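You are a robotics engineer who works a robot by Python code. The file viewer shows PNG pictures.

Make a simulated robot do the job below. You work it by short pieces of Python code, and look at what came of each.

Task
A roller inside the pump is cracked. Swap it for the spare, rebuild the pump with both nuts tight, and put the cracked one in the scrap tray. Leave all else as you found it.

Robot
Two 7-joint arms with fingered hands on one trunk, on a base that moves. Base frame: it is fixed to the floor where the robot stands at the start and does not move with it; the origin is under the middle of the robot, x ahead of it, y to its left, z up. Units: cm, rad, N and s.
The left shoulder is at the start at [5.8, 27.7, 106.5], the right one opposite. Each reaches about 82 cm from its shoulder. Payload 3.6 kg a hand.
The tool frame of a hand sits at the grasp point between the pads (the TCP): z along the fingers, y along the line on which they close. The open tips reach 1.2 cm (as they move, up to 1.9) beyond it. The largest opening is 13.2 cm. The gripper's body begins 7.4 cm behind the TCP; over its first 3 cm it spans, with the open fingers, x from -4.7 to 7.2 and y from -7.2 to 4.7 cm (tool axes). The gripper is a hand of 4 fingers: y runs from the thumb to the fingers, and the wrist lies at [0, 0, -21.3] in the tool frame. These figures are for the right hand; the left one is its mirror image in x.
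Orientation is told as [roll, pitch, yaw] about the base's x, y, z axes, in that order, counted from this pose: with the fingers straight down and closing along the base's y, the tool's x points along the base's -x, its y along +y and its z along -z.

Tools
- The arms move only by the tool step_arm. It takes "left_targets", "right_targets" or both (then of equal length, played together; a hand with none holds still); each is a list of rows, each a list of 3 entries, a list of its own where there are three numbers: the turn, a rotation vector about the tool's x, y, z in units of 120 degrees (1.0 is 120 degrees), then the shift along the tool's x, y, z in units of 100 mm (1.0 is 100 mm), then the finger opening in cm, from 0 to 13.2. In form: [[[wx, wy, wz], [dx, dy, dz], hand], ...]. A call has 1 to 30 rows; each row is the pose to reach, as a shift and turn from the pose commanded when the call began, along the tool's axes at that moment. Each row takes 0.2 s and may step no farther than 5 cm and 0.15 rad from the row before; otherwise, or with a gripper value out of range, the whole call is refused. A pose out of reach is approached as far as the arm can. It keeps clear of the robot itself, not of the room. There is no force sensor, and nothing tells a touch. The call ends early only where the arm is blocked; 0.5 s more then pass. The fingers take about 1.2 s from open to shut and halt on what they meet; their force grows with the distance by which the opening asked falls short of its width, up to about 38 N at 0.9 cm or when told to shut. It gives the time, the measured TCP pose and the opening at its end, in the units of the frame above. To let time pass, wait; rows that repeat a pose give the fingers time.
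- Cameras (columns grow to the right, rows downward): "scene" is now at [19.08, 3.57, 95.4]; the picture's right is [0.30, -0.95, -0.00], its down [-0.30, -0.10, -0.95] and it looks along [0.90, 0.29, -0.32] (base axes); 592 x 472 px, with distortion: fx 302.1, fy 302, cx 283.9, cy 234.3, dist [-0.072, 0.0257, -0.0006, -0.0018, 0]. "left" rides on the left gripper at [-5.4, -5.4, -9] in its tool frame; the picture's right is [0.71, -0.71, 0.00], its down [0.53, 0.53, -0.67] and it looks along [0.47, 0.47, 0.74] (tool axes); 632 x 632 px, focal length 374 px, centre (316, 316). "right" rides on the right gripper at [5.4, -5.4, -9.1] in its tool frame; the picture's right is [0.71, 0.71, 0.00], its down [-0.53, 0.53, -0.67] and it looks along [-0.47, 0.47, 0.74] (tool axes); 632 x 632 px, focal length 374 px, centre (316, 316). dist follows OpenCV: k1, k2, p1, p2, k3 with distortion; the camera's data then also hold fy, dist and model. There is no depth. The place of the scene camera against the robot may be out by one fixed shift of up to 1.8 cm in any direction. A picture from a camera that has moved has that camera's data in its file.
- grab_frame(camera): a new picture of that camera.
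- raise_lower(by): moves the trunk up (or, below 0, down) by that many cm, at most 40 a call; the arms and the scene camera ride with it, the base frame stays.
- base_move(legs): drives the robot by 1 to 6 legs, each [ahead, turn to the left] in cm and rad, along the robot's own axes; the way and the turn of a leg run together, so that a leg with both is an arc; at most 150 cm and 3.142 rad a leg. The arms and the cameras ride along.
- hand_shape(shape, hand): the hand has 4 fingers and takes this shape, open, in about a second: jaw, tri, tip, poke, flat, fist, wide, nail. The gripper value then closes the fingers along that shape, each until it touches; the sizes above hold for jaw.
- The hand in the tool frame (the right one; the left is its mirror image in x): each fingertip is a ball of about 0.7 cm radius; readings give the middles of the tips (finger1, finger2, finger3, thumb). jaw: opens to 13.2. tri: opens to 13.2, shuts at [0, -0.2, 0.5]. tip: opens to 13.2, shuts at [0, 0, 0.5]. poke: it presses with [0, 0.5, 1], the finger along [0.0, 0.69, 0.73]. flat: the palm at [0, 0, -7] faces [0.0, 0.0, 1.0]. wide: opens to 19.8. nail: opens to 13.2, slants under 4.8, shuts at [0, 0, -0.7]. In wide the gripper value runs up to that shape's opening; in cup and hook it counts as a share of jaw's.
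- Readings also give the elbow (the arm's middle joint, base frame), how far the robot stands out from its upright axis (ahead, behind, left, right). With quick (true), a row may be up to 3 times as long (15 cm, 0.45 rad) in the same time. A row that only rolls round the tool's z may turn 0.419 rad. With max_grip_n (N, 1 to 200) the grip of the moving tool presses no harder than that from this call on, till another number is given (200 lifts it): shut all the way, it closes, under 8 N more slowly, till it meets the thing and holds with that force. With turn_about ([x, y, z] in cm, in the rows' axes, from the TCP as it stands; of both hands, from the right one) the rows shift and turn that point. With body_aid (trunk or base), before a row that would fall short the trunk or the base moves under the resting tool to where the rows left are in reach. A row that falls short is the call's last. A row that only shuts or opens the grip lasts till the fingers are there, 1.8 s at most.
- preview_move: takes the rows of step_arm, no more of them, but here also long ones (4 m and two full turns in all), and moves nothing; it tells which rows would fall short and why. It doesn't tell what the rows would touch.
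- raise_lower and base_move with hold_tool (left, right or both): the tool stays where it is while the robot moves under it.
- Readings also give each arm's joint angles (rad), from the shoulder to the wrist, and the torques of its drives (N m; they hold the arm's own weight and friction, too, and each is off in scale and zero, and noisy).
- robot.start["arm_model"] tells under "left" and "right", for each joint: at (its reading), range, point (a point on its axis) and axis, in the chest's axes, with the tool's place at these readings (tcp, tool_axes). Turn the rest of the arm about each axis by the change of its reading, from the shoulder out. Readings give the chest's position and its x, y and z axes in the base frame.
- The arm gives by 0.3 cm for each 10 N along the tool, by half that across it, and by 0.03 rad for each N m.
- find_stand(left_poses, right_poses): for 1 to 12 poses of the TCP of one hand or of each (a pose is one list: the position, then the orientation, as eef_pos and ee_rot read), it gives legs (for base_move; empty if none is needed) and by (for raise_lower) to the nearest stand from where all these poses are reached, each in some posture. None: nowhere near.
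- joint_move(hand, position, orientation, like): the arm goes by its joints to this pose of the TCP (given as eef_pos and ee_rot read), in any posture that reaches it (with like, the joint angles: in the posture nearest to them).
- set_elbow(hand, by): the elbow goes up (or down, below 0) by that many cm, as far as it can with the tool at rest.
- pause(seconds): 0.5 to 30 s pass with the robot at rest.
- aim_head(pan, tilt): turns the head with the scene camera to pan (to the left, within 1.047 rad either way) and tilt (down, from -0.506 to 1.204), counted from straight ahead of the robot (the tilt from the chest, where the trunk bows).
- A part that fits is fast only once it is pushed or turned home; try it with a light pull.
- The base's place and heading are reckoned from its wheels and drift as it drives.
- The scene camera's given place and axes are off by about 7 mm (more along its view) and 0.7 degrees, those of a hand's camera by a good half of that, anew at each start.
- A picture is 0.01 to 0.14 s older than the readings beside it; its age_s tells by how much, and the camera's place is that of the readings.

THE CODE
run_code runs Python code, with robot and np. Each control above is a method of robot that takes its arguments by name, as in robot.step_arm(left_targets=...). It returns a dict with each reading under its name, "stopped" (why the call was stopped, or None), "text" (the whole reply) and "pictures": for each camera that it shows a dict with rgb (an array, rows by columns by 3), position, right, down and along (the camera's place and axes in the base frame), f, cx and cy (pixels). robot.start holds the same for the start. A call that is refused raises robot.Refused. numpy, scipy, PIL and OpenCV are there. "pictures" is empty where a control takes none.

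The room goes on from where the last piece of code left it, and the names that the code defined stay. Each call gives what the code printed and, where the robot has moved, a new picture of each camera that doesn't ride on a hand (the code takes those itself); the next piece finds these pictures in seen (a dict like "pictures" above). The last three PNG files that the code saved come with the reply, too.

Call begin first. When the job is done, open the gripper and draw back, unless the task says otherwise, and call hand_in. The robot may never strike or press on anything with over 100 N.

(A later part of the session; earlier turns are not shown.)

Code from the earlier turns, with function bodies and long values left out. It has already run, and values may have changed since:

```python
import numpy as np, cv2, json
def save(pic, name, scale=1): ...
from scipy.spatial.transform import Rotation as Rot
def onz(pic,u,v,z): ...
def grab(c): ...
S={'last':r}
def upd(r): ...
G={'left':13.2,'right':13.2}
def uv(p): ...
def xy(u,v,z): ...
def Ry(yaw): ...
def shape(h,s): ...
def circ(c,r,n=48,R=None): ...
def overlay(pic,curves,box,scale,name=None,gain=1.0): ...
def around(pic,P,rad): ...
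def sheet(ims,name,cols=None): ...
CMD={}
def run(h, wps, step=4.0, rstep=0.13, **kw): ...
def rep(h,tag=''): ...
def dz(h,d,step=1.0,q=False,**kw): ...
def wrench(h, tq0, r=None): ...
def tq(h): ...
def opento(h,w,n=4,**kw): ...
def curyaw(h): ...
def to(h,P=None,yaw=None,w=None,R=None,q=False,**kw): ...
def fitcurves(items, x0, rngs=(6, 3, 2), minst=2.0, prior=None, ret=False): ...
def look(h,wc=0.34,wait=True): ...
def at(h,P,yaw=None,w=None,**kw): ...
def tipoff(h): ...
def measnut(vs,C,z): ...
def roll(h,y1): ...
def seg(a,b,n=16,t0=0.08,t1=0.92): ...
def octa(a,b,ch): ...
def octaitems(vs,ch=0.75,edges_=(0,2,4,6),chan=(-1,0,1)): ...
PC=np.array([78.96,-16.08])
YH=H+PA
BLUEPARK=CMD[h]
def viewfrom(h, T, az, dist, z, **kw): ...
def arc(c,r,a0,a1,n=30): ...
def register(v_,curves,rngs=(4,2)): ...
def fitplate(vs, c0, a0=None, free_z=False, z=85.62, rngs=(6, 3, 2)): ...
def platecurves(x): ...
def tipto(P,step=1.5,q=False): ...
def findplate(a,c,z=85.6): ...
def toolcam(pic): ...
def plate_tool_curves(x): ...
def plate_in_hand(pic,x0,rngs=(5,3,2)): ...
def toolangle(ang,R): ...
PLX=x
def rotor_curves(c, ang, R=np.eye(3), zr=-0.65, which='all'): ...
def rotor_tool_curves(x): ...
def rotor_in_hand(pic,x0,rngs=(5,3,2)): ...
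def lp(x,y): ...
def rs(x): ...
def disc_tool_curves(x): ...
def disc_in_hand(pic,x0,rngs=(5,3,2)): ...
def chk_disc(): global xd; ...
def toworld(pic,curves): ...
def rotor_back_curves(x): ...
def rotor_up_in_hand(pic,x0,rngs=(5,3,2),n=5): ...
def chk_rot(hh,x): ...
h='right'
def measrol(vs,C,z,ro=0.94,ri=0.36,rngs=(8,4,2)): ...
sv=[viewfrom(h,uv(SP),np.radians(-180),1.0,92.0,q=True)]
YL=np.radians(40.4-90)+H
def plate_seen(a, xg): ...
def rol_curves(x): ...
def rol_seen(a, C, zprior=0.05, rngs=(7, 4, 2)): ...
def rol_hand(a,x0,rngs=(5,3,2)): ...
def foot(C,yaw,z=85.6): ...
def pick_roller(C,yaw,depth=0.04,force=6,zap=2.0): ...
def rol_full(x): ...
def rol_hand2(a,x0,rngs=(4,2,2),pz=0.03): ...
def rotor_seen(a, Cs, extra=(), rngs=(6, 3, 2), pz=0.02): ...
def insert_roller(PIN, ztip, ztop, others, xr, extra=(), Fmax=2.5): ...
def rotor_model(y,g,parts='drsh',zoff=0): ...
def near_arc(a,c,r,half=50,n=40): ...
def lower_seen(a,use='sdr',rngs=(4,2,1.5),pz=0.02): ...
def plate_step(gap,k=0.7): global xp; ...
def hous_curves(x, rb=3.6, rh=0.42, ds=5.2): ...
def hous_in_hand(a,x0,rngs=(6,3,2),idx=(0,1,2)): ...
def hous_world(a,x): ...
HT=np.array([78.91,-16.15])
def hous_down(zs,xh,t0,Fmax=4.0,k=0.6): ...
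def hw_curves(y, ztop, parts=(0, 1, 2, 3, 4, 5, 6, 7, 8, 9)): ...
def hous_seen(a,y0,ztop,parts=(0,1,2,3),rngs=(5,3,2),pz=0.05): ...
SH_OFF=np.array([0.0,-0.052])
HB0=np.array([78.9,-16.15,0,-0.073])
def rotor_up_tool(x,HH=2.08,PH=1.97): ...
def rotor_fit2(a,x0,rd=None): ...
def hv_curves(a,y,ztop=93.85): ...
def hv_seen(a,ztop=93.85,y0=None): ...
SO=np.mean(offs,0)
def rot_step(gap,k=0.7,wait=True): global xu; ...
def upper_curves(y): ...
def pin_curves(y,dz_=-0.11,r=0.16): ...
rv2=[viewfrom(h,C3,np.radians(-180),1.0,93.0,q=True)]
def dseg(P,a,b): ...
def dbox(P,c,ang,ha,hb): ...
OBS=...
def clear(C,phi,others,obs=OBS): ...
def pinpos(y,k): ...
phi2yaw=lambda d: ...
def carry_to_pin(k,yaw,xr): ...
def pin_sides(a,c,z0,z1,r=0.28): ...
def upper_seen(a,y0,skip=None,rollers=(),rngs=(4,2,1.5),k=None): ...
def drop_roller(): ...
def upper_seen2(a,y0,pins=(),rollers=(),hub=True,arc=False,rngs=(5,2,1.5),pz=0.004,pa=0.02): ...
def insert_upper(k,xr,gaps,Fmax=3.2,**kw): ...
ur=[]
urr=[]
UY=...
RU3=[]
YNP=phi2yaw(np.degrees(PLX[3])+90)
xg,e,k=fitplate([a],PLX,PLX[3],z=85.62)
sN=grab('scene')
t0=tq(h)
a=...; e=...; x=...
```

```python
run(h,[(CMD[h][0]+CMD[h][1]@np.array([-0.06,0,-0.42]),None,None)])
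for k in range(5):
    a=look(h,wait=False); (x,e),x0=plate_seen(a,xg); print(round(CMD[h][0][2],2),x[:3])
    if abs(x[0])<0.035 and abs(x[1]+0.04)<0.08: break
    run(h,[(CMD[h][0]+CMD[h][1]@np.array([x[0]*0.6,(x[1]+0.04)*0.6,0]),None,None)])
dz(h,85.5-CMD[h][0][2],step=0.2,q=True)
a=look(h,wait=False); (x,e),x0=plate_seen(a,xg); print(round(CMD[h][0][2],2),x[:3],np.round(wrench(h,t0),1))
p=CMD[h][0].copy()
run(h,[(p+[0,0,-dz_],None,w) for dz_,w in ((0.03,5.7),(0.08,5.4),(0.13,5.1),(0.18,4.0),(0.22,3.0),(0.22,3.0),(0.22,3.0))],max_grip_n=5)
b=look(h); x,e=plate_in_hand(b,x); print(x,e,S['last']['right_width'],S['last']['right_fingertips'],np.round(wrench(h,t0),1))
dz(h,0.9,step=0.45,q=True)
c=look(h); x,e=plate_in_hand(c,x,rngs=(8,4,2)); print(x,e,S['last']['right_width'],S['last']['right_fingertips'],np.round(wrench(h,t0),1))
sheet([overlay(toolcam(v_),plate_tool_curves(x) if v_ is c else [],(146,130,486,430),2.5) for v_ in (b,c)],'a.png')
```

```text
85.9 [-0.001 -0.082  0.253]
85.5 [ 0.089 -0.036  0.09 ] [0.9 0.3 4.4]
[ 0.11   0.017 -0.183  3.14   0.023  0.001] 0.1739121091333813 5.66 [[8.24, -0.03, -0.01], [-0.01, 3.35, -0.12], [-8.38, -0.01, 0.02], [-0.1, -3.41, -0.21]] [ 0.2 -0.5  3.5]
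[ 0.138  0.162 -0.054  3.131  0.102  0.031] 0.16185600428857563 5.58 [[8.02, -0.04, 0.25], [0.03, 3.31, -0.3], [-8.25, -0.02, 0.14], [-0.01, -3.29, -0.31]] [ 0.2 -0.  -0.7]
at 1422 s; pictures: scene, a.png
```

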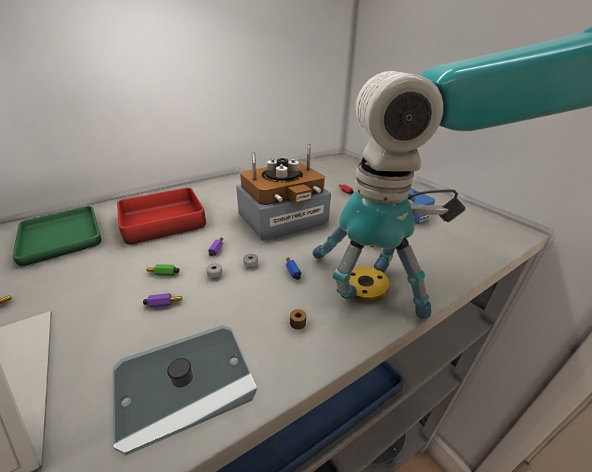

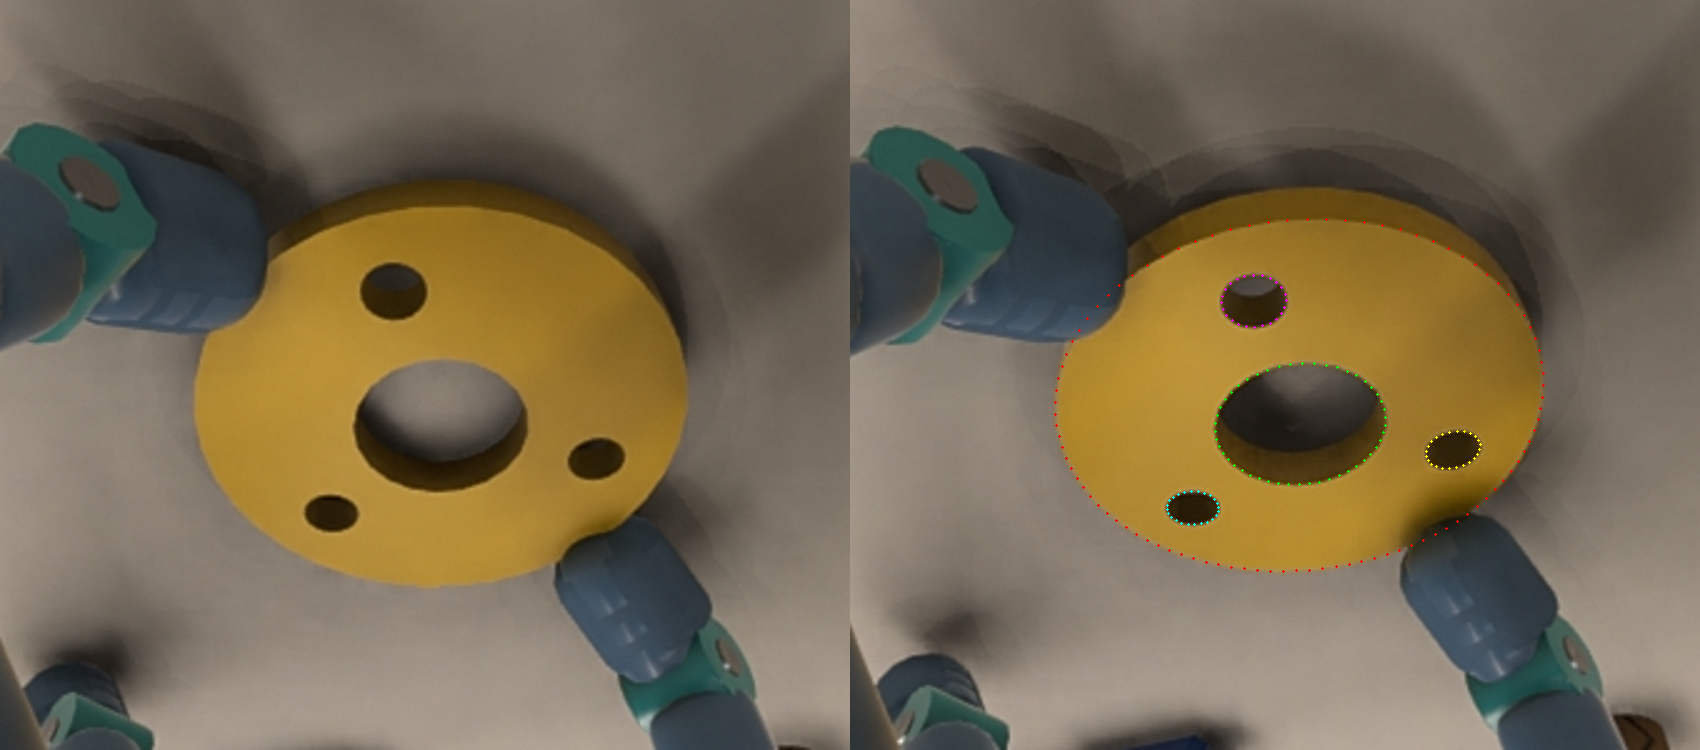

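```python
for k in range(4):
    upd(robot.pause(seconds=1.0)); c=look(h,wait=False); x,e=plate_in_hand(c,x,rngs=(8,4,2)); print(x,round(e,2),S['last']['right_width'],S['last']['right_fingertips'],uv(c['fp']+c['fR']@x[:3]))
sN=grab('scene')
sheet([overlay(toolcam(c),plate_tool_curves(x),(146,130,486,430),2.5),overlay(sN,[],around(sN,xy(*PLX[:3])+[0,0,1],45),8.3)],'a.png')
```

```text
[ 0.138  0.163 -0.054  3.131  0.102  0.031] 0.16 5.58 [[8.02, -0.04, 0.25], [0.03, 3.31, -0.3], [-8.25, -0.02, 0.14], [-0.01, -3.29, -0.31]] [ 56.766 -15.227  86.225]
[ 0.138  0.163 -0.054  3.131  0.102  0.031] 0.17 5.58 [[8.02, -0.04, 0.25], [0.03, 3.31, -0.3], [-8.25, -0.02, 0.14], [-0.01, -3.29, -0.31]] [ 56.769 -15.228  86.225]
[ 0.138  0.163 -0.054  3.131  0.102  0.031] 0.16 5.58 [[8.02, -0.04, 0.25], [0.03, 3.31, -0.3], [-8.25, -0.02, 0.14], [-0.01, -3.29, -0.31]] [ 56.766 -15.227  86.225]
[ 0.141  0.079 -0.081  3.131  0.091  0.029] 0.16 5.52 [[8.02, -0.04, 0.25], [0.03, 3.31, -0.3], [-8.25, -0.02, 0.14], [0.05, -3.49, -0.29]] [ 56.779 -15.31   86.252]
at 1426 s; pictures: scene, a.png
```

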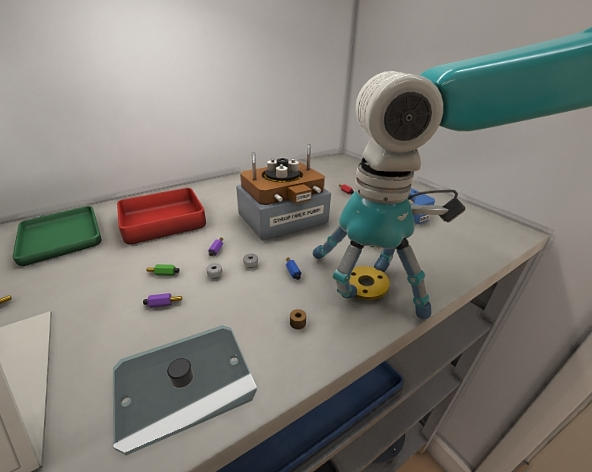

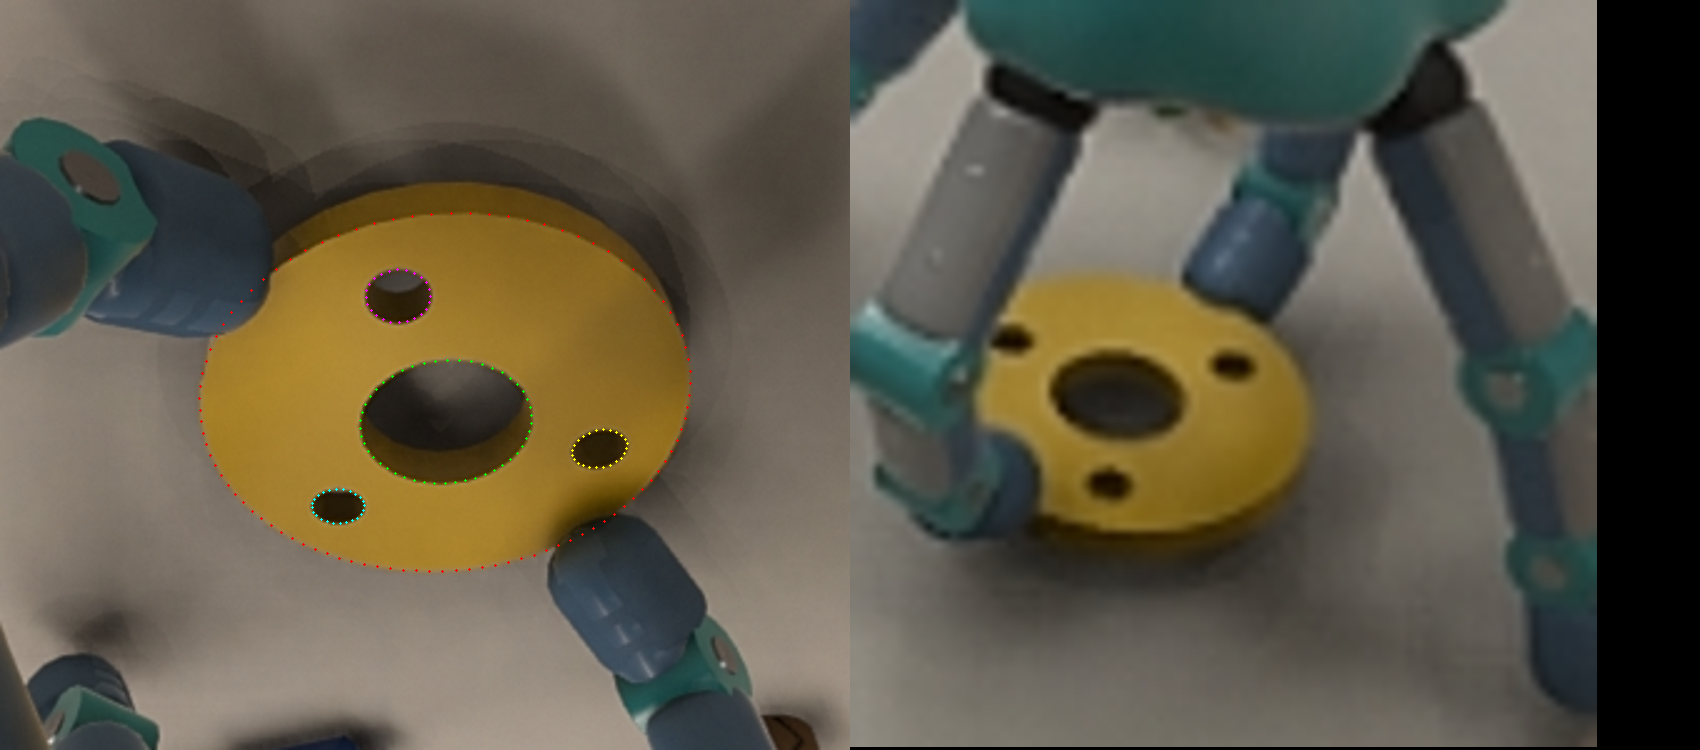

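```python
pp=lambda px:uv(onz(sv[0],px[0]/1.4,px[1]/1.4,85.7))[:2]
pl={'purple1':(pp((588,383)),pp((697,421))),'purple2':(pp((413,513)),pp((348,559))),'green2':(pp((534,494)),pp((534,494))+np.array([1.2,4.2]))}
print(pl)
N1,e1=measnut(sv[:1]+[rv2[1]],(70,0.75),86.45); N2,e2=measnut(sv[:1]+[rv2[1]],(69.5,-4.65),86.45); print(N1,e1,N2,e2)
OB2={k:v for k,v in OBS.items() if k not in ('plate','nut1','nut2')}
for k,(a_,b_) in pl.items(): OB2[k]=lambda P,a_=a_,b_=b_:dseg(P,a_,b_)-0.8
NM=(N1[:2]+N2[:2])/2; print(NM,np.degrees(np.arctan2(*(N1-N2)[1::-1])))
def clear2(C,phi):
    ey=np.array([np.cos(phi),np.sin(phi)]); ex=np.array([ey[1],-ey[0]])
    P=np.array([C+ex*s*r for s in (-1,1) for r in np.linspace(7.5,9.6,8)]+[C+ey*s*r for s in (-1,1) for r in (3.4,4.0)])
    d={k:f(P).min()-0.85 for k,f in OB2.items()}; k=min(d,key=d.get); return round(float(d[k]),2),k
for ph in range(130,221,5): print(ph,clear2(NM,np.radians(ph)),end='; ')
```

```text
{'purple1': (array([67.072,  6.203]), array([68.853, 10.688])), 'purple2': (array([74.152, -0.336]), array([77.59 , -3.664])), 'green2': (array([72.923,  4.946]), array([74.123,  9.146]))}
[69.931  0.66  86.419] 0.5 [69.313 -4.761 86.435] 0.28
[69.622 -2.051] 83.49711060695078
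130 (-1.23, 'blueplug'); 135 (-1.53, 'blueplug'); 140 (-1.63, 'blueplug'); 145 (-1.64, 'blueplug'); 150 (-1.6, 'blueplug'); 155 (-1.63, 'green2'); 160 (-1.57, 'blueplug'); 165 (-1.14, 'blueplug'); 170 (-0.46, 'blueplug'); 175 (0.21, 'purple2'); 180 (-0.05, 'purple2'); 185 (-0.54, 'purple1'); 190 (-1.27, 'purple1'); 195 (-1.61, 'purple1'); 200 (-1.22, 'purple1'); 205 (-0.75, 'purple2'); 210 (-1.45, 'pump'); 215 (-1.91, 'pump'); 220 (-1.36, 'pump');
at 1426 s; pictures: none, as the robot has not moved
```

```python
def chkp(tag=''):
    global x
    c=look(h,wait=False); x,e=plate_in_hand(c,x,rngs=(8,4,2)); print(tag,x,round(e,2),S['last']['right_width'],np.round(uv(c['fp']+c['fR']@x[:3]),2)); 
    assert S['last']['right_width']>5.0 and abs(x[4])<0.17 and abs(x[5])<0.2 and x[2]<0.15
    return c
YNN=phi2yaw(-3)
dz(h,88.3-CMD[h][0][2],step=0.6,q=True); c=chkp('up')
to(h,None,(curyaw(h)+YNN)/2,q=True); c=chkp('half')
to(h,None,YNN,q=True); c=chkp('turned')
p0=uv(CMD[h][0]); to(h,[(p0[0]+NM[0])/2,(p0[1]+NM[1])/2,88.3],q=True,step=1.5); c=chkp('mid')
off=uv(CMD[h][1]@x[:3]); at(h,[NM[0]-off[0],NM[1]-off[1],88.3],q=True,step=1.5); c=chkp('over')
sN=grab('scene')
sheet([overlay(c,[circ(xy(*n),1.02) for n in (N1,N2)],(96,80,536,480),2),overlay(sN,[],around(sN,xy(*NM,88),80),5)],'a.png')
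```

```text
up [ 0.132  0.084 -0.066  3.131  0.09   0.027] 0.2 5.52 [ 56.75 -15.27  88.39]
half [ 0.135  0.087 -0.062  3.132  0.091  0.027] 0.24 5.52 [ 56.84 -15.16  88.4 ]
turned [ 0.134  0.128 -0.07   3.132  0.094  0.025] 0.23 5.51 [ 57.   -15.29  88.35]
mid [ 0.132  0.132 -0.064  3.131  0.093  0.024] 0.22 5.51 [63.35 -8.55 88.32]
over [ 0.137  0.131 -0.071  3.129  0.091  0.024] 0.24 5.51 [69.67 -2.01 88.34]
at 1434 s; pictures: scene, a.png
```

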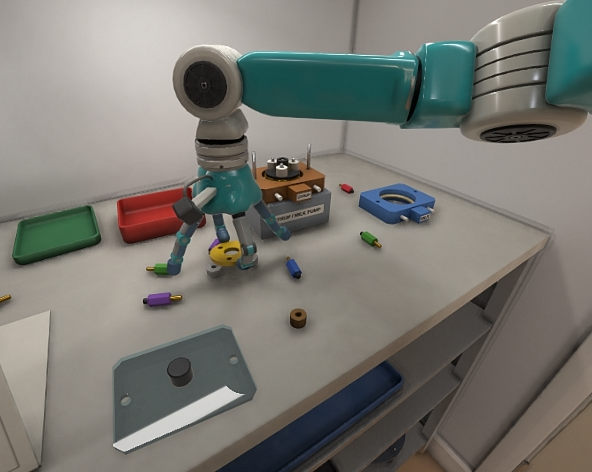

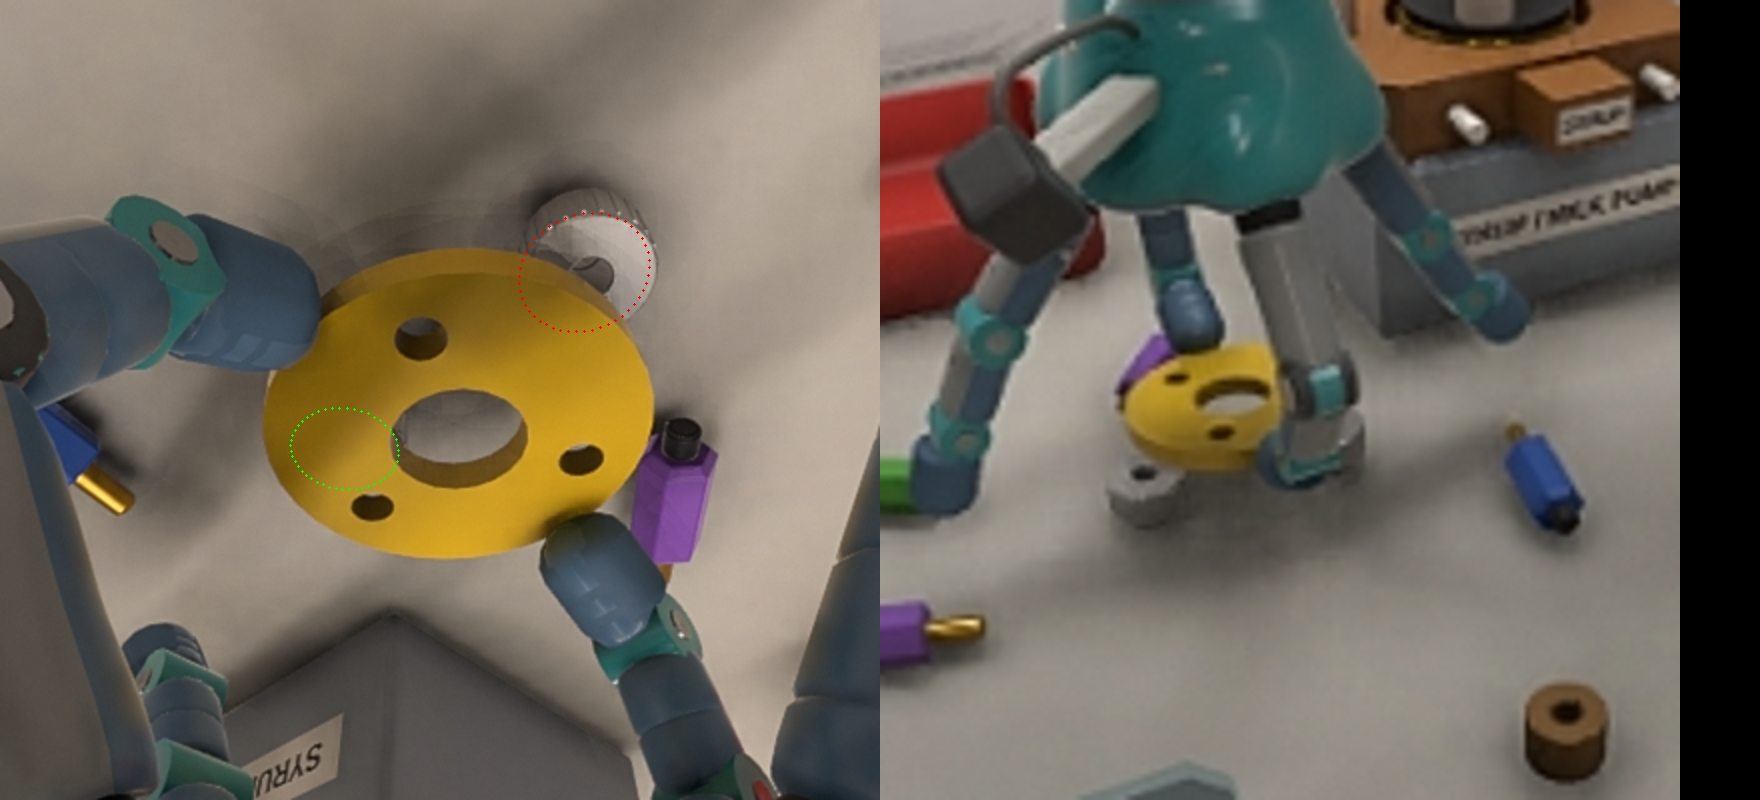

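```python
dz(h,-0.85,step=0.45,q=True); t0=tq(h)
for k in range(6):
    c=look(h,wait=False); x,e=plate_in_hand(c,x,rngs=(8,4,2)); F=wrench(h,t0); top=uv(c['fp']+c['fR']@x[:3]); print(x,np.round(top,2),np.round(F,1),S['last']['right_width'])
    if F[2]>1.8 or top[2]<87.12: break
    dz(h,-0.11,q=True)
run(h,[(None,None,w) for w in (5.0,5.3,5.6,5.9,6.2,6.6,7.0,7.0)])
c=look(h); x,e=plate_in_hand(c,[*x[:4],0,0],rngs=(8,4,2)); top=uv(c['fp']+c['fR']@x[:3]); print(x,top)
dz(h,3,step=1,q=True); d=look(h)
xg,e,k=findplate(d,top[:2],87.04); print(xg,e)
sheet([overlay(c,[],(96,80,536,480),2),overlay(d,platecurves(xg),(96,60,536,460),2)],'a.png')
```

```text
[ 0.139  0.127 -0.075  3.129  0.092  0.024] [69.7  -2.07 87.45] [0. 0. 0.] 5.51
[ 0.138  0.128 -0.073  3.129  0.091  0.023] [69.64 -1.99 87.36] [-0.   0.3  0.3] 5.51
[ 0.14   0.173 -0.112  3.129  0.105  0.023] [69.69 -1.99 87.29] [-0.3  0.2  0.6] 5.45
[ 0.141  0.181 -0.114  3.129  0.107  0.013] [69.7  -2.01 87.14] [-0.2  0.2 -0.7] 5.45
[ 0.145  0.218 -0.15   3.13   0.116  0.01 ] [69.75 -2.01 87.11] [0.7 0.7 2.5] 5.45
[ 0.124  0.206 -0.17   3.14   0.001  0.004] [69.66  -2.016 87.109]
[69.66  -1.976 87.04   0.473] 0.1723823761770934
at 1443 s; pictures: scene, a.png
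```

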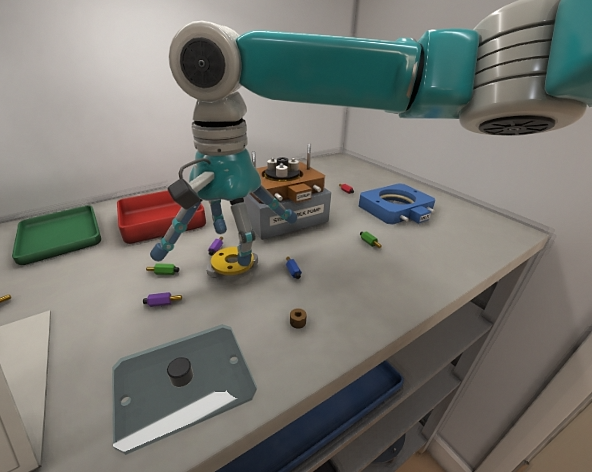

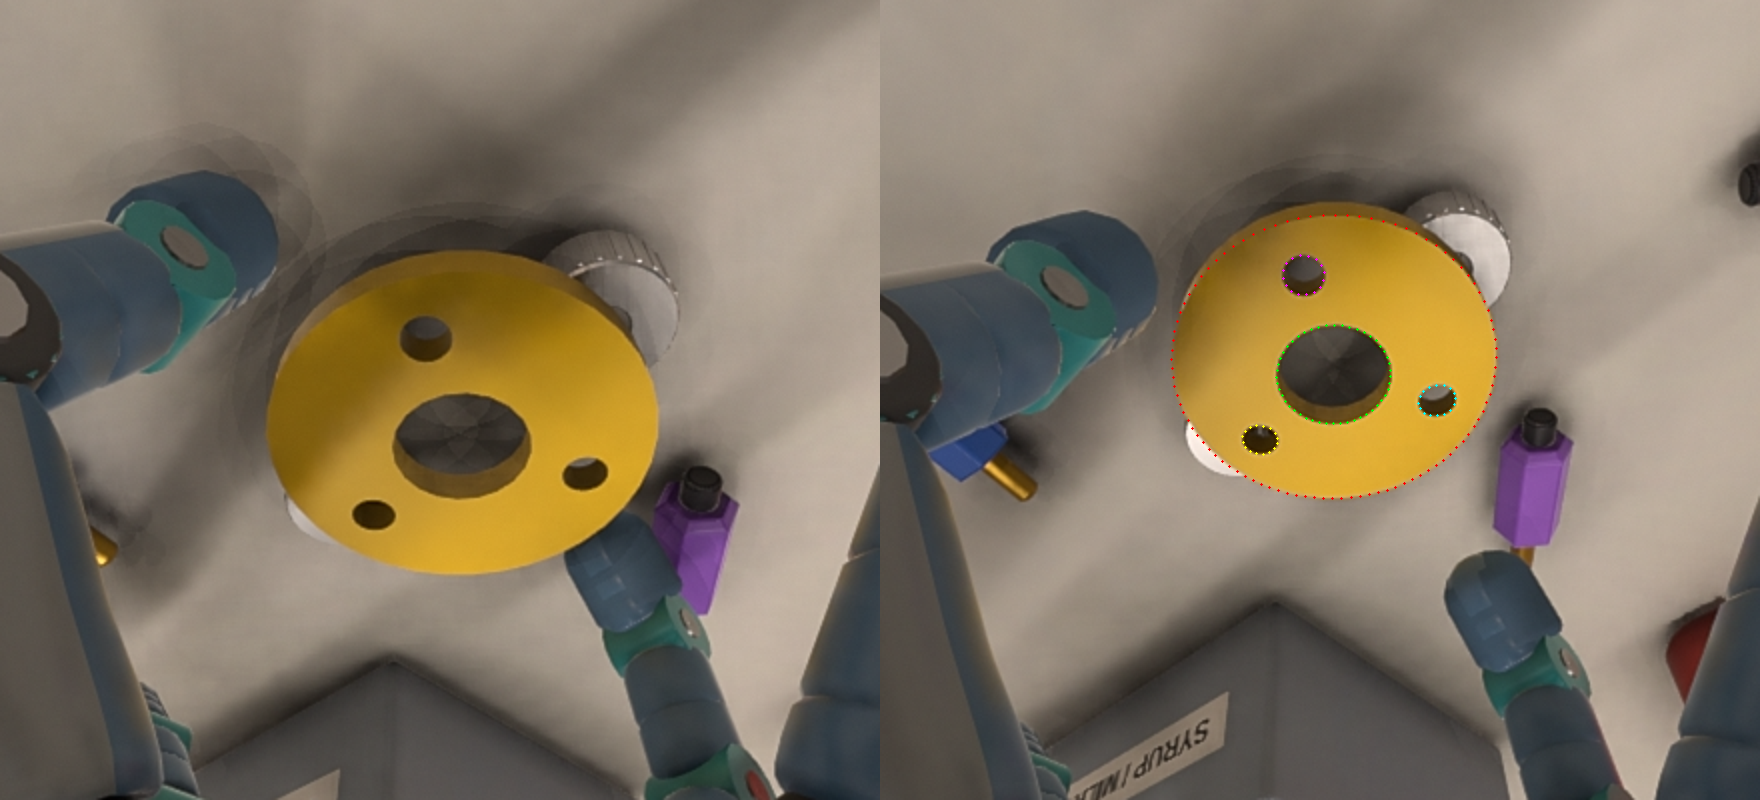

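```python
dz(h,4,step=2,q=True)
to(h,[66,-1,95],q=True)
shape(h,'jaw'); G[h]=13.2; opento(h,7.4,7)
YU2=YL+(0.473-0.443)
at(h,[xg[0],xg[1],95],YU2,q=True)
at(h,[xg[0],xg[1],89.5],YU2,step=2.5,q=True)
a=look(h); (x,e),x0=plate_seen(a,xg); print(x,e)
run(h,[(CMD[h][0]+CMD[h][1]@np.array([x[0]*0.8,(x[1]+0.05)*0.8,x[2]-0.8]),None,None)],step=1)
a=look(h); (x,e),x0=plate_seen(a,xg); print(x,e)
run(h,[(CMD[h][0]+CMD[h][1]@np.array([x[0]*0.7,(x[1]+0.05)*0.7,x[2]-0.04]),None,None)],step=0.5)
a=look(h); x,e=plate_in_hand(a,[0,-0.04,0.04,x[3],0,0]); print(x,e); t0=tq(h)
assert np.hypot(x[0],x[1]+0.05)<0.2 and abs(x[2])<0.15
run(h,[(None,None,w) for w in (7.0,6.6,6.2,5.8,5.4,5.0,4.0,0,0)],max_grip_n=7)
b=look(h); x,e=plate_in_hand(b,x); print(x,e,S['last']['right_width'],S['last']['right_fingertips'],np.round(wrench(h,t0),1))
ims=[overlay(a,[],(166,130,466,430),2),overlay(b,[],(166,130,466,430),2)]
for d in (0.3,0.6,1.2):
    dz(h,d,q=True); b=look(h,wc=0,wait=False); x,e=plate_in_hand(b,x); F=wrench(h,t0)
    print(round(CMD[h][0][2],2),x,round(e,2),np.round(F,1),S['last']['right_width'])
    if x[2]>0.3: break
ims.append(overlay(b,[],(166,130,466,430),2)); sheet(ims,'a.png'); xp=x
```

```text
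width 7.41 tips [[4.47, 0.02, 0.48], [0.03, 4.29, 0.43], [-4.33, 0.0, 0.54], [-0.09, -4.43, 0.5]]
[-0.005 -0.154  2.446  1.836 -0.003  0.006] 0.20320777106677948
[ 0.001 -0.052  0.784  1.836 -0.002  0.006] 0.21239024267735787
[-0.037 -0.023  0.028  1.836 -0.003  0.006] 0.20715177498893017
[-0.004 -0.046  0.013  1.836 -0.003  0.005] 0.2315601058452629 5.74 [[3.43, 0.0, 0.41], [-0.02, 3.42, 0.47], [-3.45, -0.07, 0.48], [-0.04, -3.42, 0.56]] [-0.   0.1 -0.1]
87.35 [-0.005 -0.043  0.015  1.837 -0.003  0.004] 0.24 [ 0.3  0.  -0.8] 5.74
87.95 [-0.009 -0.041  0.022  1.837 -0.003  0.004] 0.26 [ 0.2 -0.1 -0.6] 5.74
89.15 [-0.009 -0.041  0.027  1.838 -0.001  0.003] 0.31 [ 0.5  0.3 -0.3] 5.74
at 1459 s; pictures: scene, a.png
```

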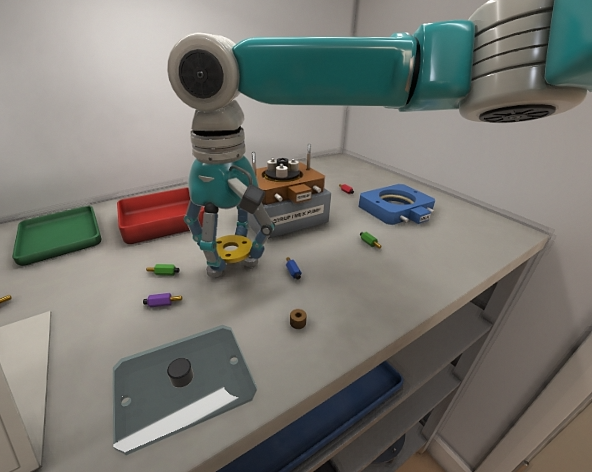

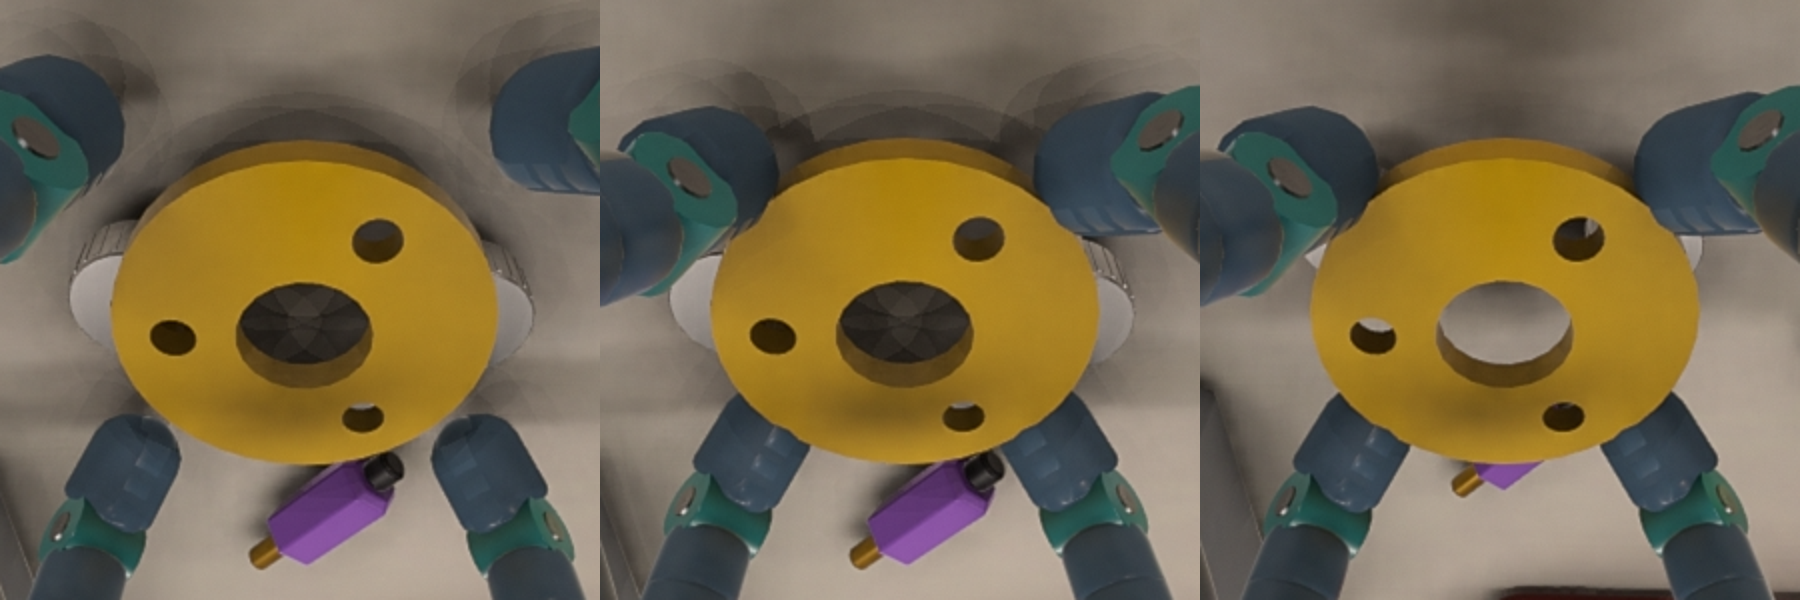

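```python
YU3=YL+(UY[3]-0.443)+(xp[3]-1.834); print(YU3)
dz(h,101-CMD[h][0][2],step=3,q=True)
at(h,[UY[0],UY[1],101],YU3,step=3,q=True)
at(h,[UY[0],UY[1],99],YU3,step=2,q=True)
ims=[]; t0=tq(h)
def plate_step2(gap,k=0.6):
    global xp
    a=look(h); xp,e=plate_in_hand(a,xp); y,e2=hv_seen(a)
    c=y[:2]+(SO-SH_OFF)+(UY[:2]-HB0[:2]); ct=a['fR'].T@(xy(c[0],c[1],96.37+y[2])-a['fp'])
    d=ct-xp[:3]; da=(toolangle(UY[3]+(y[3]-HB0[3]),a['fR'])-xp[3]+np.pi/3)%(2*np.pi/3)-np.pi/3
    print('above seat',round(d[2],2),'off',np.round(d[:2],3),'dang',round(da,3),'plate',xp,'F',np.round(wrench(h,t0),1),'w',S['last']['right_width'])
    yy=[c[0],c[1],UY[2]+y[2],UY[3]]
    ims.append(overlay(a,[near_arc(a,xy(c[0],c[1],94.37+y[2]),2.96,40,20),circ(xy(*pinpos(yy,1)[:2],95.77+y[2]),0.94,24)] if d[2]>1.2 else [],(196,140,436,390),2.6,gain=1.3))
    if gap is not None:
        R=Rot.from_rotvec([0,0,-da*k if abs(da)>0.006 else 0]).as_matrix()@CMD[h][1]
        run(h,[(CMD[h][0]+CMD[h][1]@np.array([d[0]*k,d[1]*k,d[2]-gap]),R,None)],step=0.6)
    return d
for gap in (1.6,1.1,0.9,None): d=plate_step2(gap)
sheet([ims[0],ims[1],ims[-1]],'a.png')
```

```text
-0.5837913830375809
above seat 2.69 off [0.069 0.151] dang -0.001 plate [ 0.004 -0.048 -0.002  1.836  0.003  0.01 ] F [-0.5  0.2  1.4] w 5.71
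above seat 1.55 off [-0.027 -0.024] dang -0.005 plate [ 0.007 -0.051 -0.009  1.837  0.004  0.009] F [-0.6  0.4  1.7] w 5.71
above seat 1.1 off [-0.057 -0.041] dang 0.008 plate [ 0.008 -0.052  0.002  1.836  0.005  0.01 ] F [-0.5  0.1  1.2] w 5.68
above seat 0.83 off [-0.007 -0.013] dang -0.009 plate [ 0.008 -0.053 -0.003  1.836  0.005  0.011] F [-0.7  0.2  1.8] w 5.68
at 1466 s; pictures: scene, a.png
```

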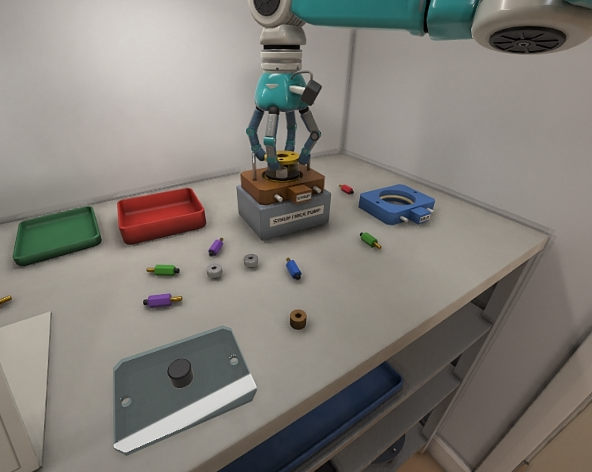

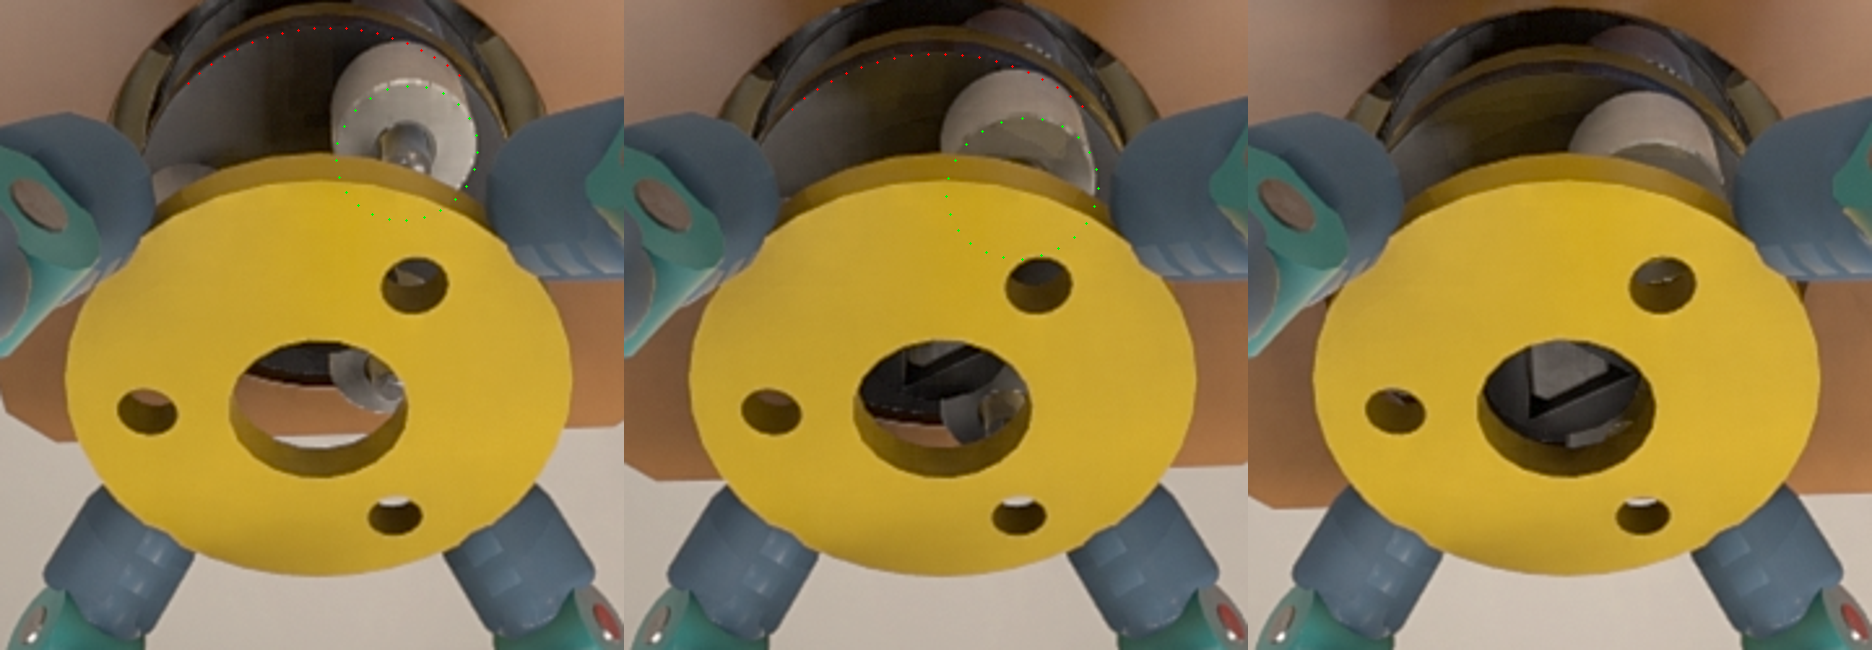

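```python
z0p=xp[2]
for gap in (0.68,0.52,0.36,0.2,0.05,None):
    d=plate_step2(gap,k=0.35)
    if xp[2]<z0p-0.1 or abs(xp[4])>0.04 or abs(xp[5])>0.04: print('riding up'); break
sheet(ims[-3:],'a.png')
```

```text
above seat 0.83 off [-0.031 -0.039] dang 0.008 plate [ 0.008 -0.053 -0.003  1.836  0.005  0.011] F [-0.7  0.1  1.6] w 5.68
above seat 0.66 off [-0.002 -0.026] dang -0.002 plate [ 0.009 -0.054 -0.004  1.836  0.005  0.011] F [-0.6  0.3  1.7] w 5.68
above seat 0.54 off [-0.009 -0.036] dang -0.016 plate [ 0.008 -0.055 -0.004  1.836  0.005  0.012] F [-0.7 -0.   1.3] w 5.68
above seat 0.37 off [-0.045  0.017] dang 0.008 plate [ 0.013 -0.061 -0.008  1.836  0.003  0.011] F [-0.4  0.   1.9] w 5.72
above seat 0.15 off [0.031 0.018] dang -0.007 plate [ 0.021 -0.063 -0.005  1.836  0.004  0.009] F [-0.5  0.   1.2] w 5.7
above seat 0.05 off [ 0.005 -0.02 ] dang -0.007 plate [ 0.017 -0.065 -0.015  1.836  0.004  0.016] F [-0.5  0.2  1.9] w 5.69
at 1473 s; pictures: scene, a.png
```

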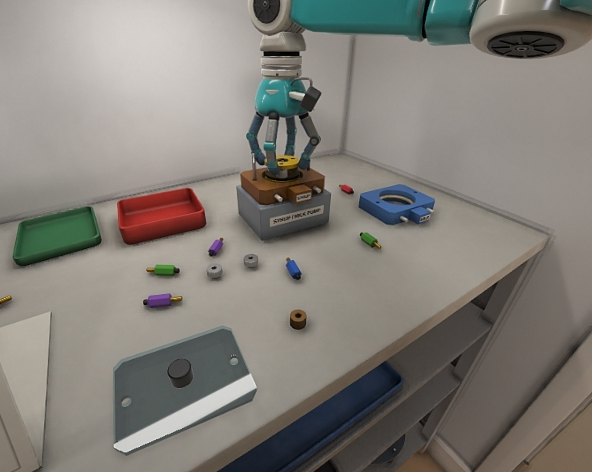

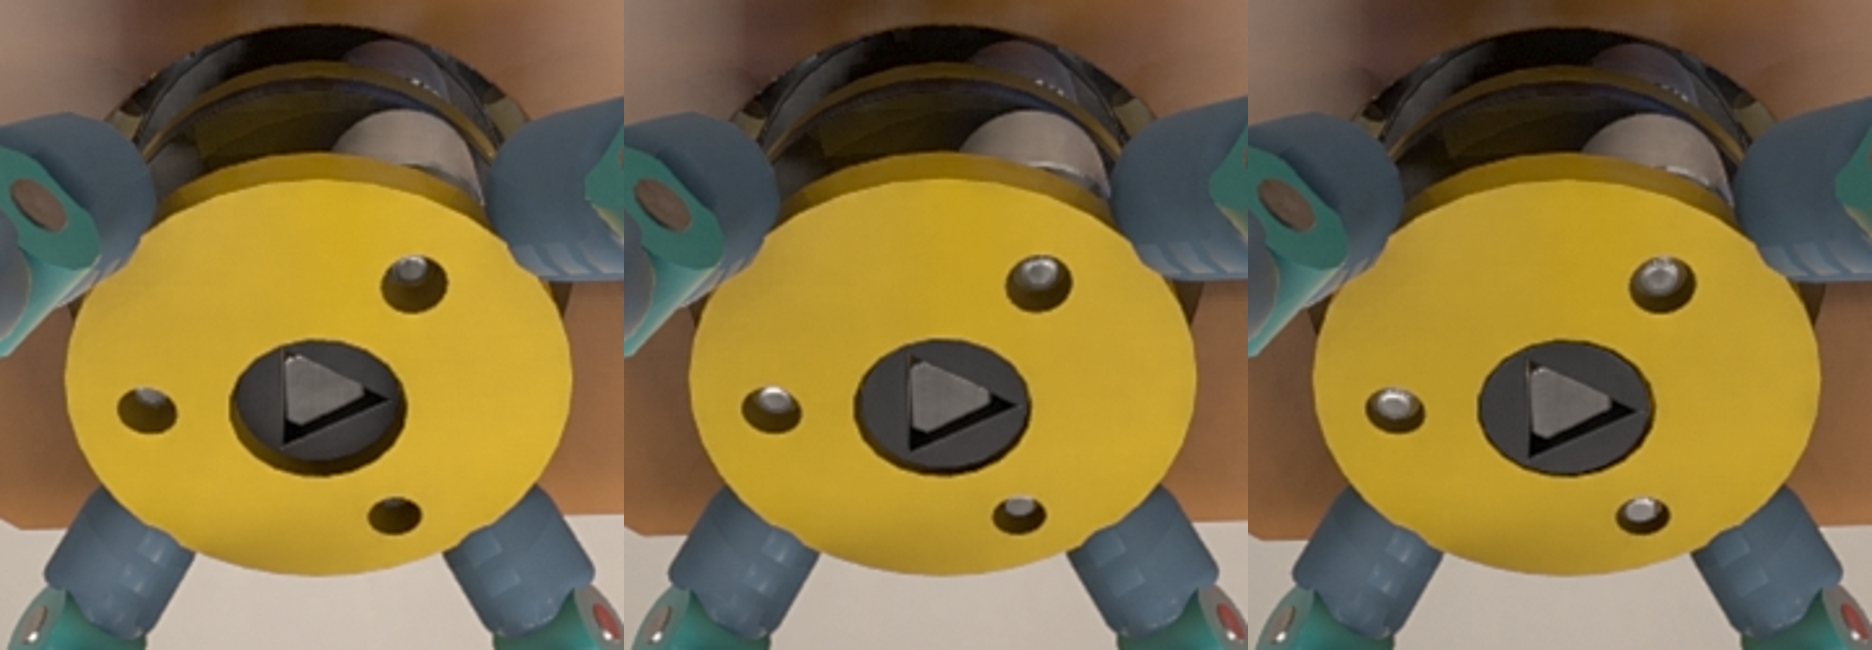

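```python
dz(h,-0.06,q=True)
run(h,[(None,None,w) for w in (5.2,5.5,5.8,6.1,6.4,6.8,7.2,7.6,7.6)])
c=look(h); x2,e=plate_in_hand(c,xp); print(x2,e,uv(c['fp']+c['fR']@x2[:3]))
dz(h,3,step=1,q=True); d=look(h); dz(h,3,step=2,q=True)
bp=uv(BLUEPARK[0])
to(h,[72,-27,102],YH,q=True)
shape(h,'wide'); opento(h,14.6)
to(h,[bp[0],bp[1],97],YH,step=3,q=True)
to(h,[bp[0]-0.05,bp[1]-0.15,88.8],YH,step=2.5)
a=look(h); x,e=hous_in_hand(a,[-1.25,0,1.2,0,0,0],rngs=(10,6,3,2)); print(x,e)
sheet([overlay(c,[],(196,150,436,390),2.66),overlay(d,[],(196,110,436,350),2.66),overlay(toolcam(a),hous_curves(x),(60,0,560,500),1.28)],'a.png')
```

```text
[ 0.007 -0.071  0.094  1.835  0.006  0.006] 0.19730666453375903 [ 78.828 -16.069  96.293]
width 14.61 tips [[7.96, 0.03, 0.12], [0.1, 7.9, 0.01], [-8.04, -0.02, 0.07], [0.08, -8.03, 0.03]]
 right cmd [ 69.45 -37.65  88.8 ] err [0.03 0.06 0.04] rerr [-0.002  0.002  0.001] w 14.61 q7 -1.417 elb [ 41. -37. 117.] tq [10.78, 10.72, 4.73, 0.85, -0.1, 0.11, 0.04]
[-1.07  -0.119  1.162 -0.004 -0.001  0.005] 0.14291542550348268
at 1487 s; pictures: scene, a.png
```

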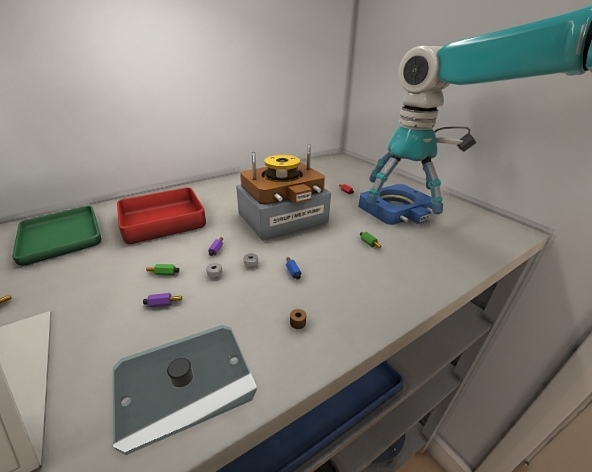

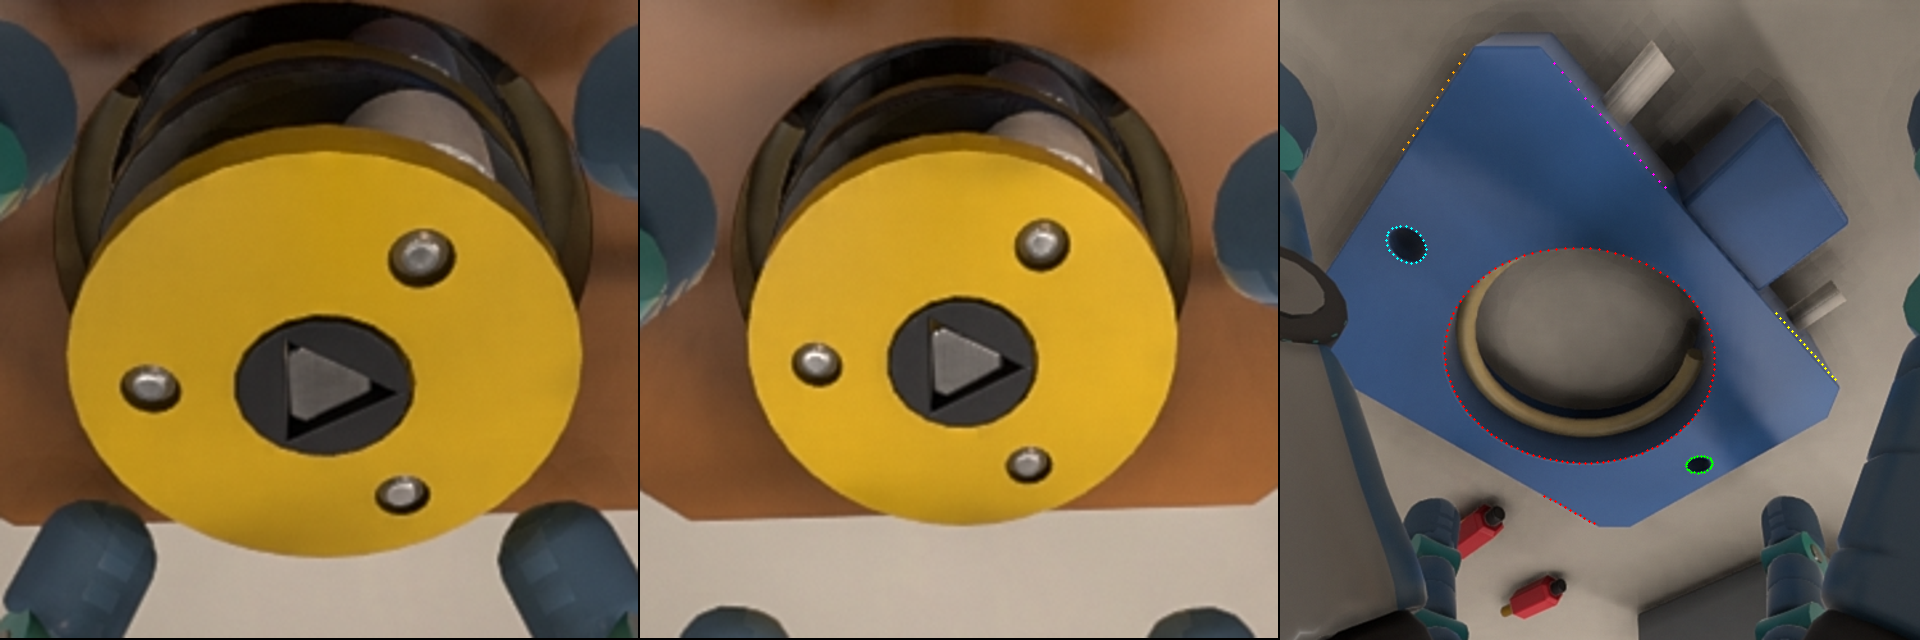

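```python
tgt=np.array([-1.21,-0.06,-0.70])
run(h,[(CMD[h][0]+CMD[h][1]@((x[:3]-tgt)*np.array([0.8,0.8,1])),None,None)],step=0.8)
a=look(h); x,e=hous_in_hand(a,[*tgt,0,0,0]); print(x,e); t0=tq(h)
run(h,[(None,None,w) for w in (13.8,13.2,12.6,12.0,11.4,10.5,10.5,10.5)],max_grip_n=16)
b=look(h); x,e=hous_in_hand(b,x); print(x,e,S['last']['right_width'],S['last']['right_fingertips'],np.round(wrench(h,t0),1))
dz(h,0.8,step=0.4,q=True); b=look(h,wait=False); x,e=hous_in_hand(b,x); print(x,e,S['last']['right_width'],np.round(wrench(h,t0),1))
assert x[2]<-0.4
dz(h,102.3-CMD[h][0][2],step=2.5,q=True); b=look(h,wait=False); x,e=hous_in_hand(b,x); print(x,e,S['last']['right_width'])
assert x[2]<-0.4
off=uv(Ry(YH)@x[:3]); at(h,[HT[0]-off[0],HT[1]-off[1],102.3],YH,step=3,q=True)
a=look(h); xh,e=hous_in_hand(a,x); print('now',xh,hous_world(a,xh)); save(a,'a.png')
```

```text
[-1.179 -0.064 -0.765 -0.004 -0.     0.005] 0.12844694869080875
[-1.17  -0.087 -0.743 -0.005 -0.001  0.006] 0.13312894390540997 12.56 [[6.32, -0.05, 0.72], [0.03, 6.58, 0.7], [-6.39, -0.09, 0.71], [0.0, -6.73, 0.72]] [-0.5 -0.1  0.8]
[-1.169 -0.087 -0.723 -0.005 -0.002  0.007] 0.14186428727846218 12.58 [ 0.  -0.3 -3.7]
[-1.189 -0.082 -0.704 -0.006 -0.005  0.005] 0.13179704845816026 12.58
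now [-1.187 -0.087 -0.711 -0.006 -0.002  0.005] (array([ 78.986, -16.078, 100.373]), np.float64(-0.06980162033745271), array([ 0.006, -0.001]))
at 1497 s; pictures: scene, a.png
```

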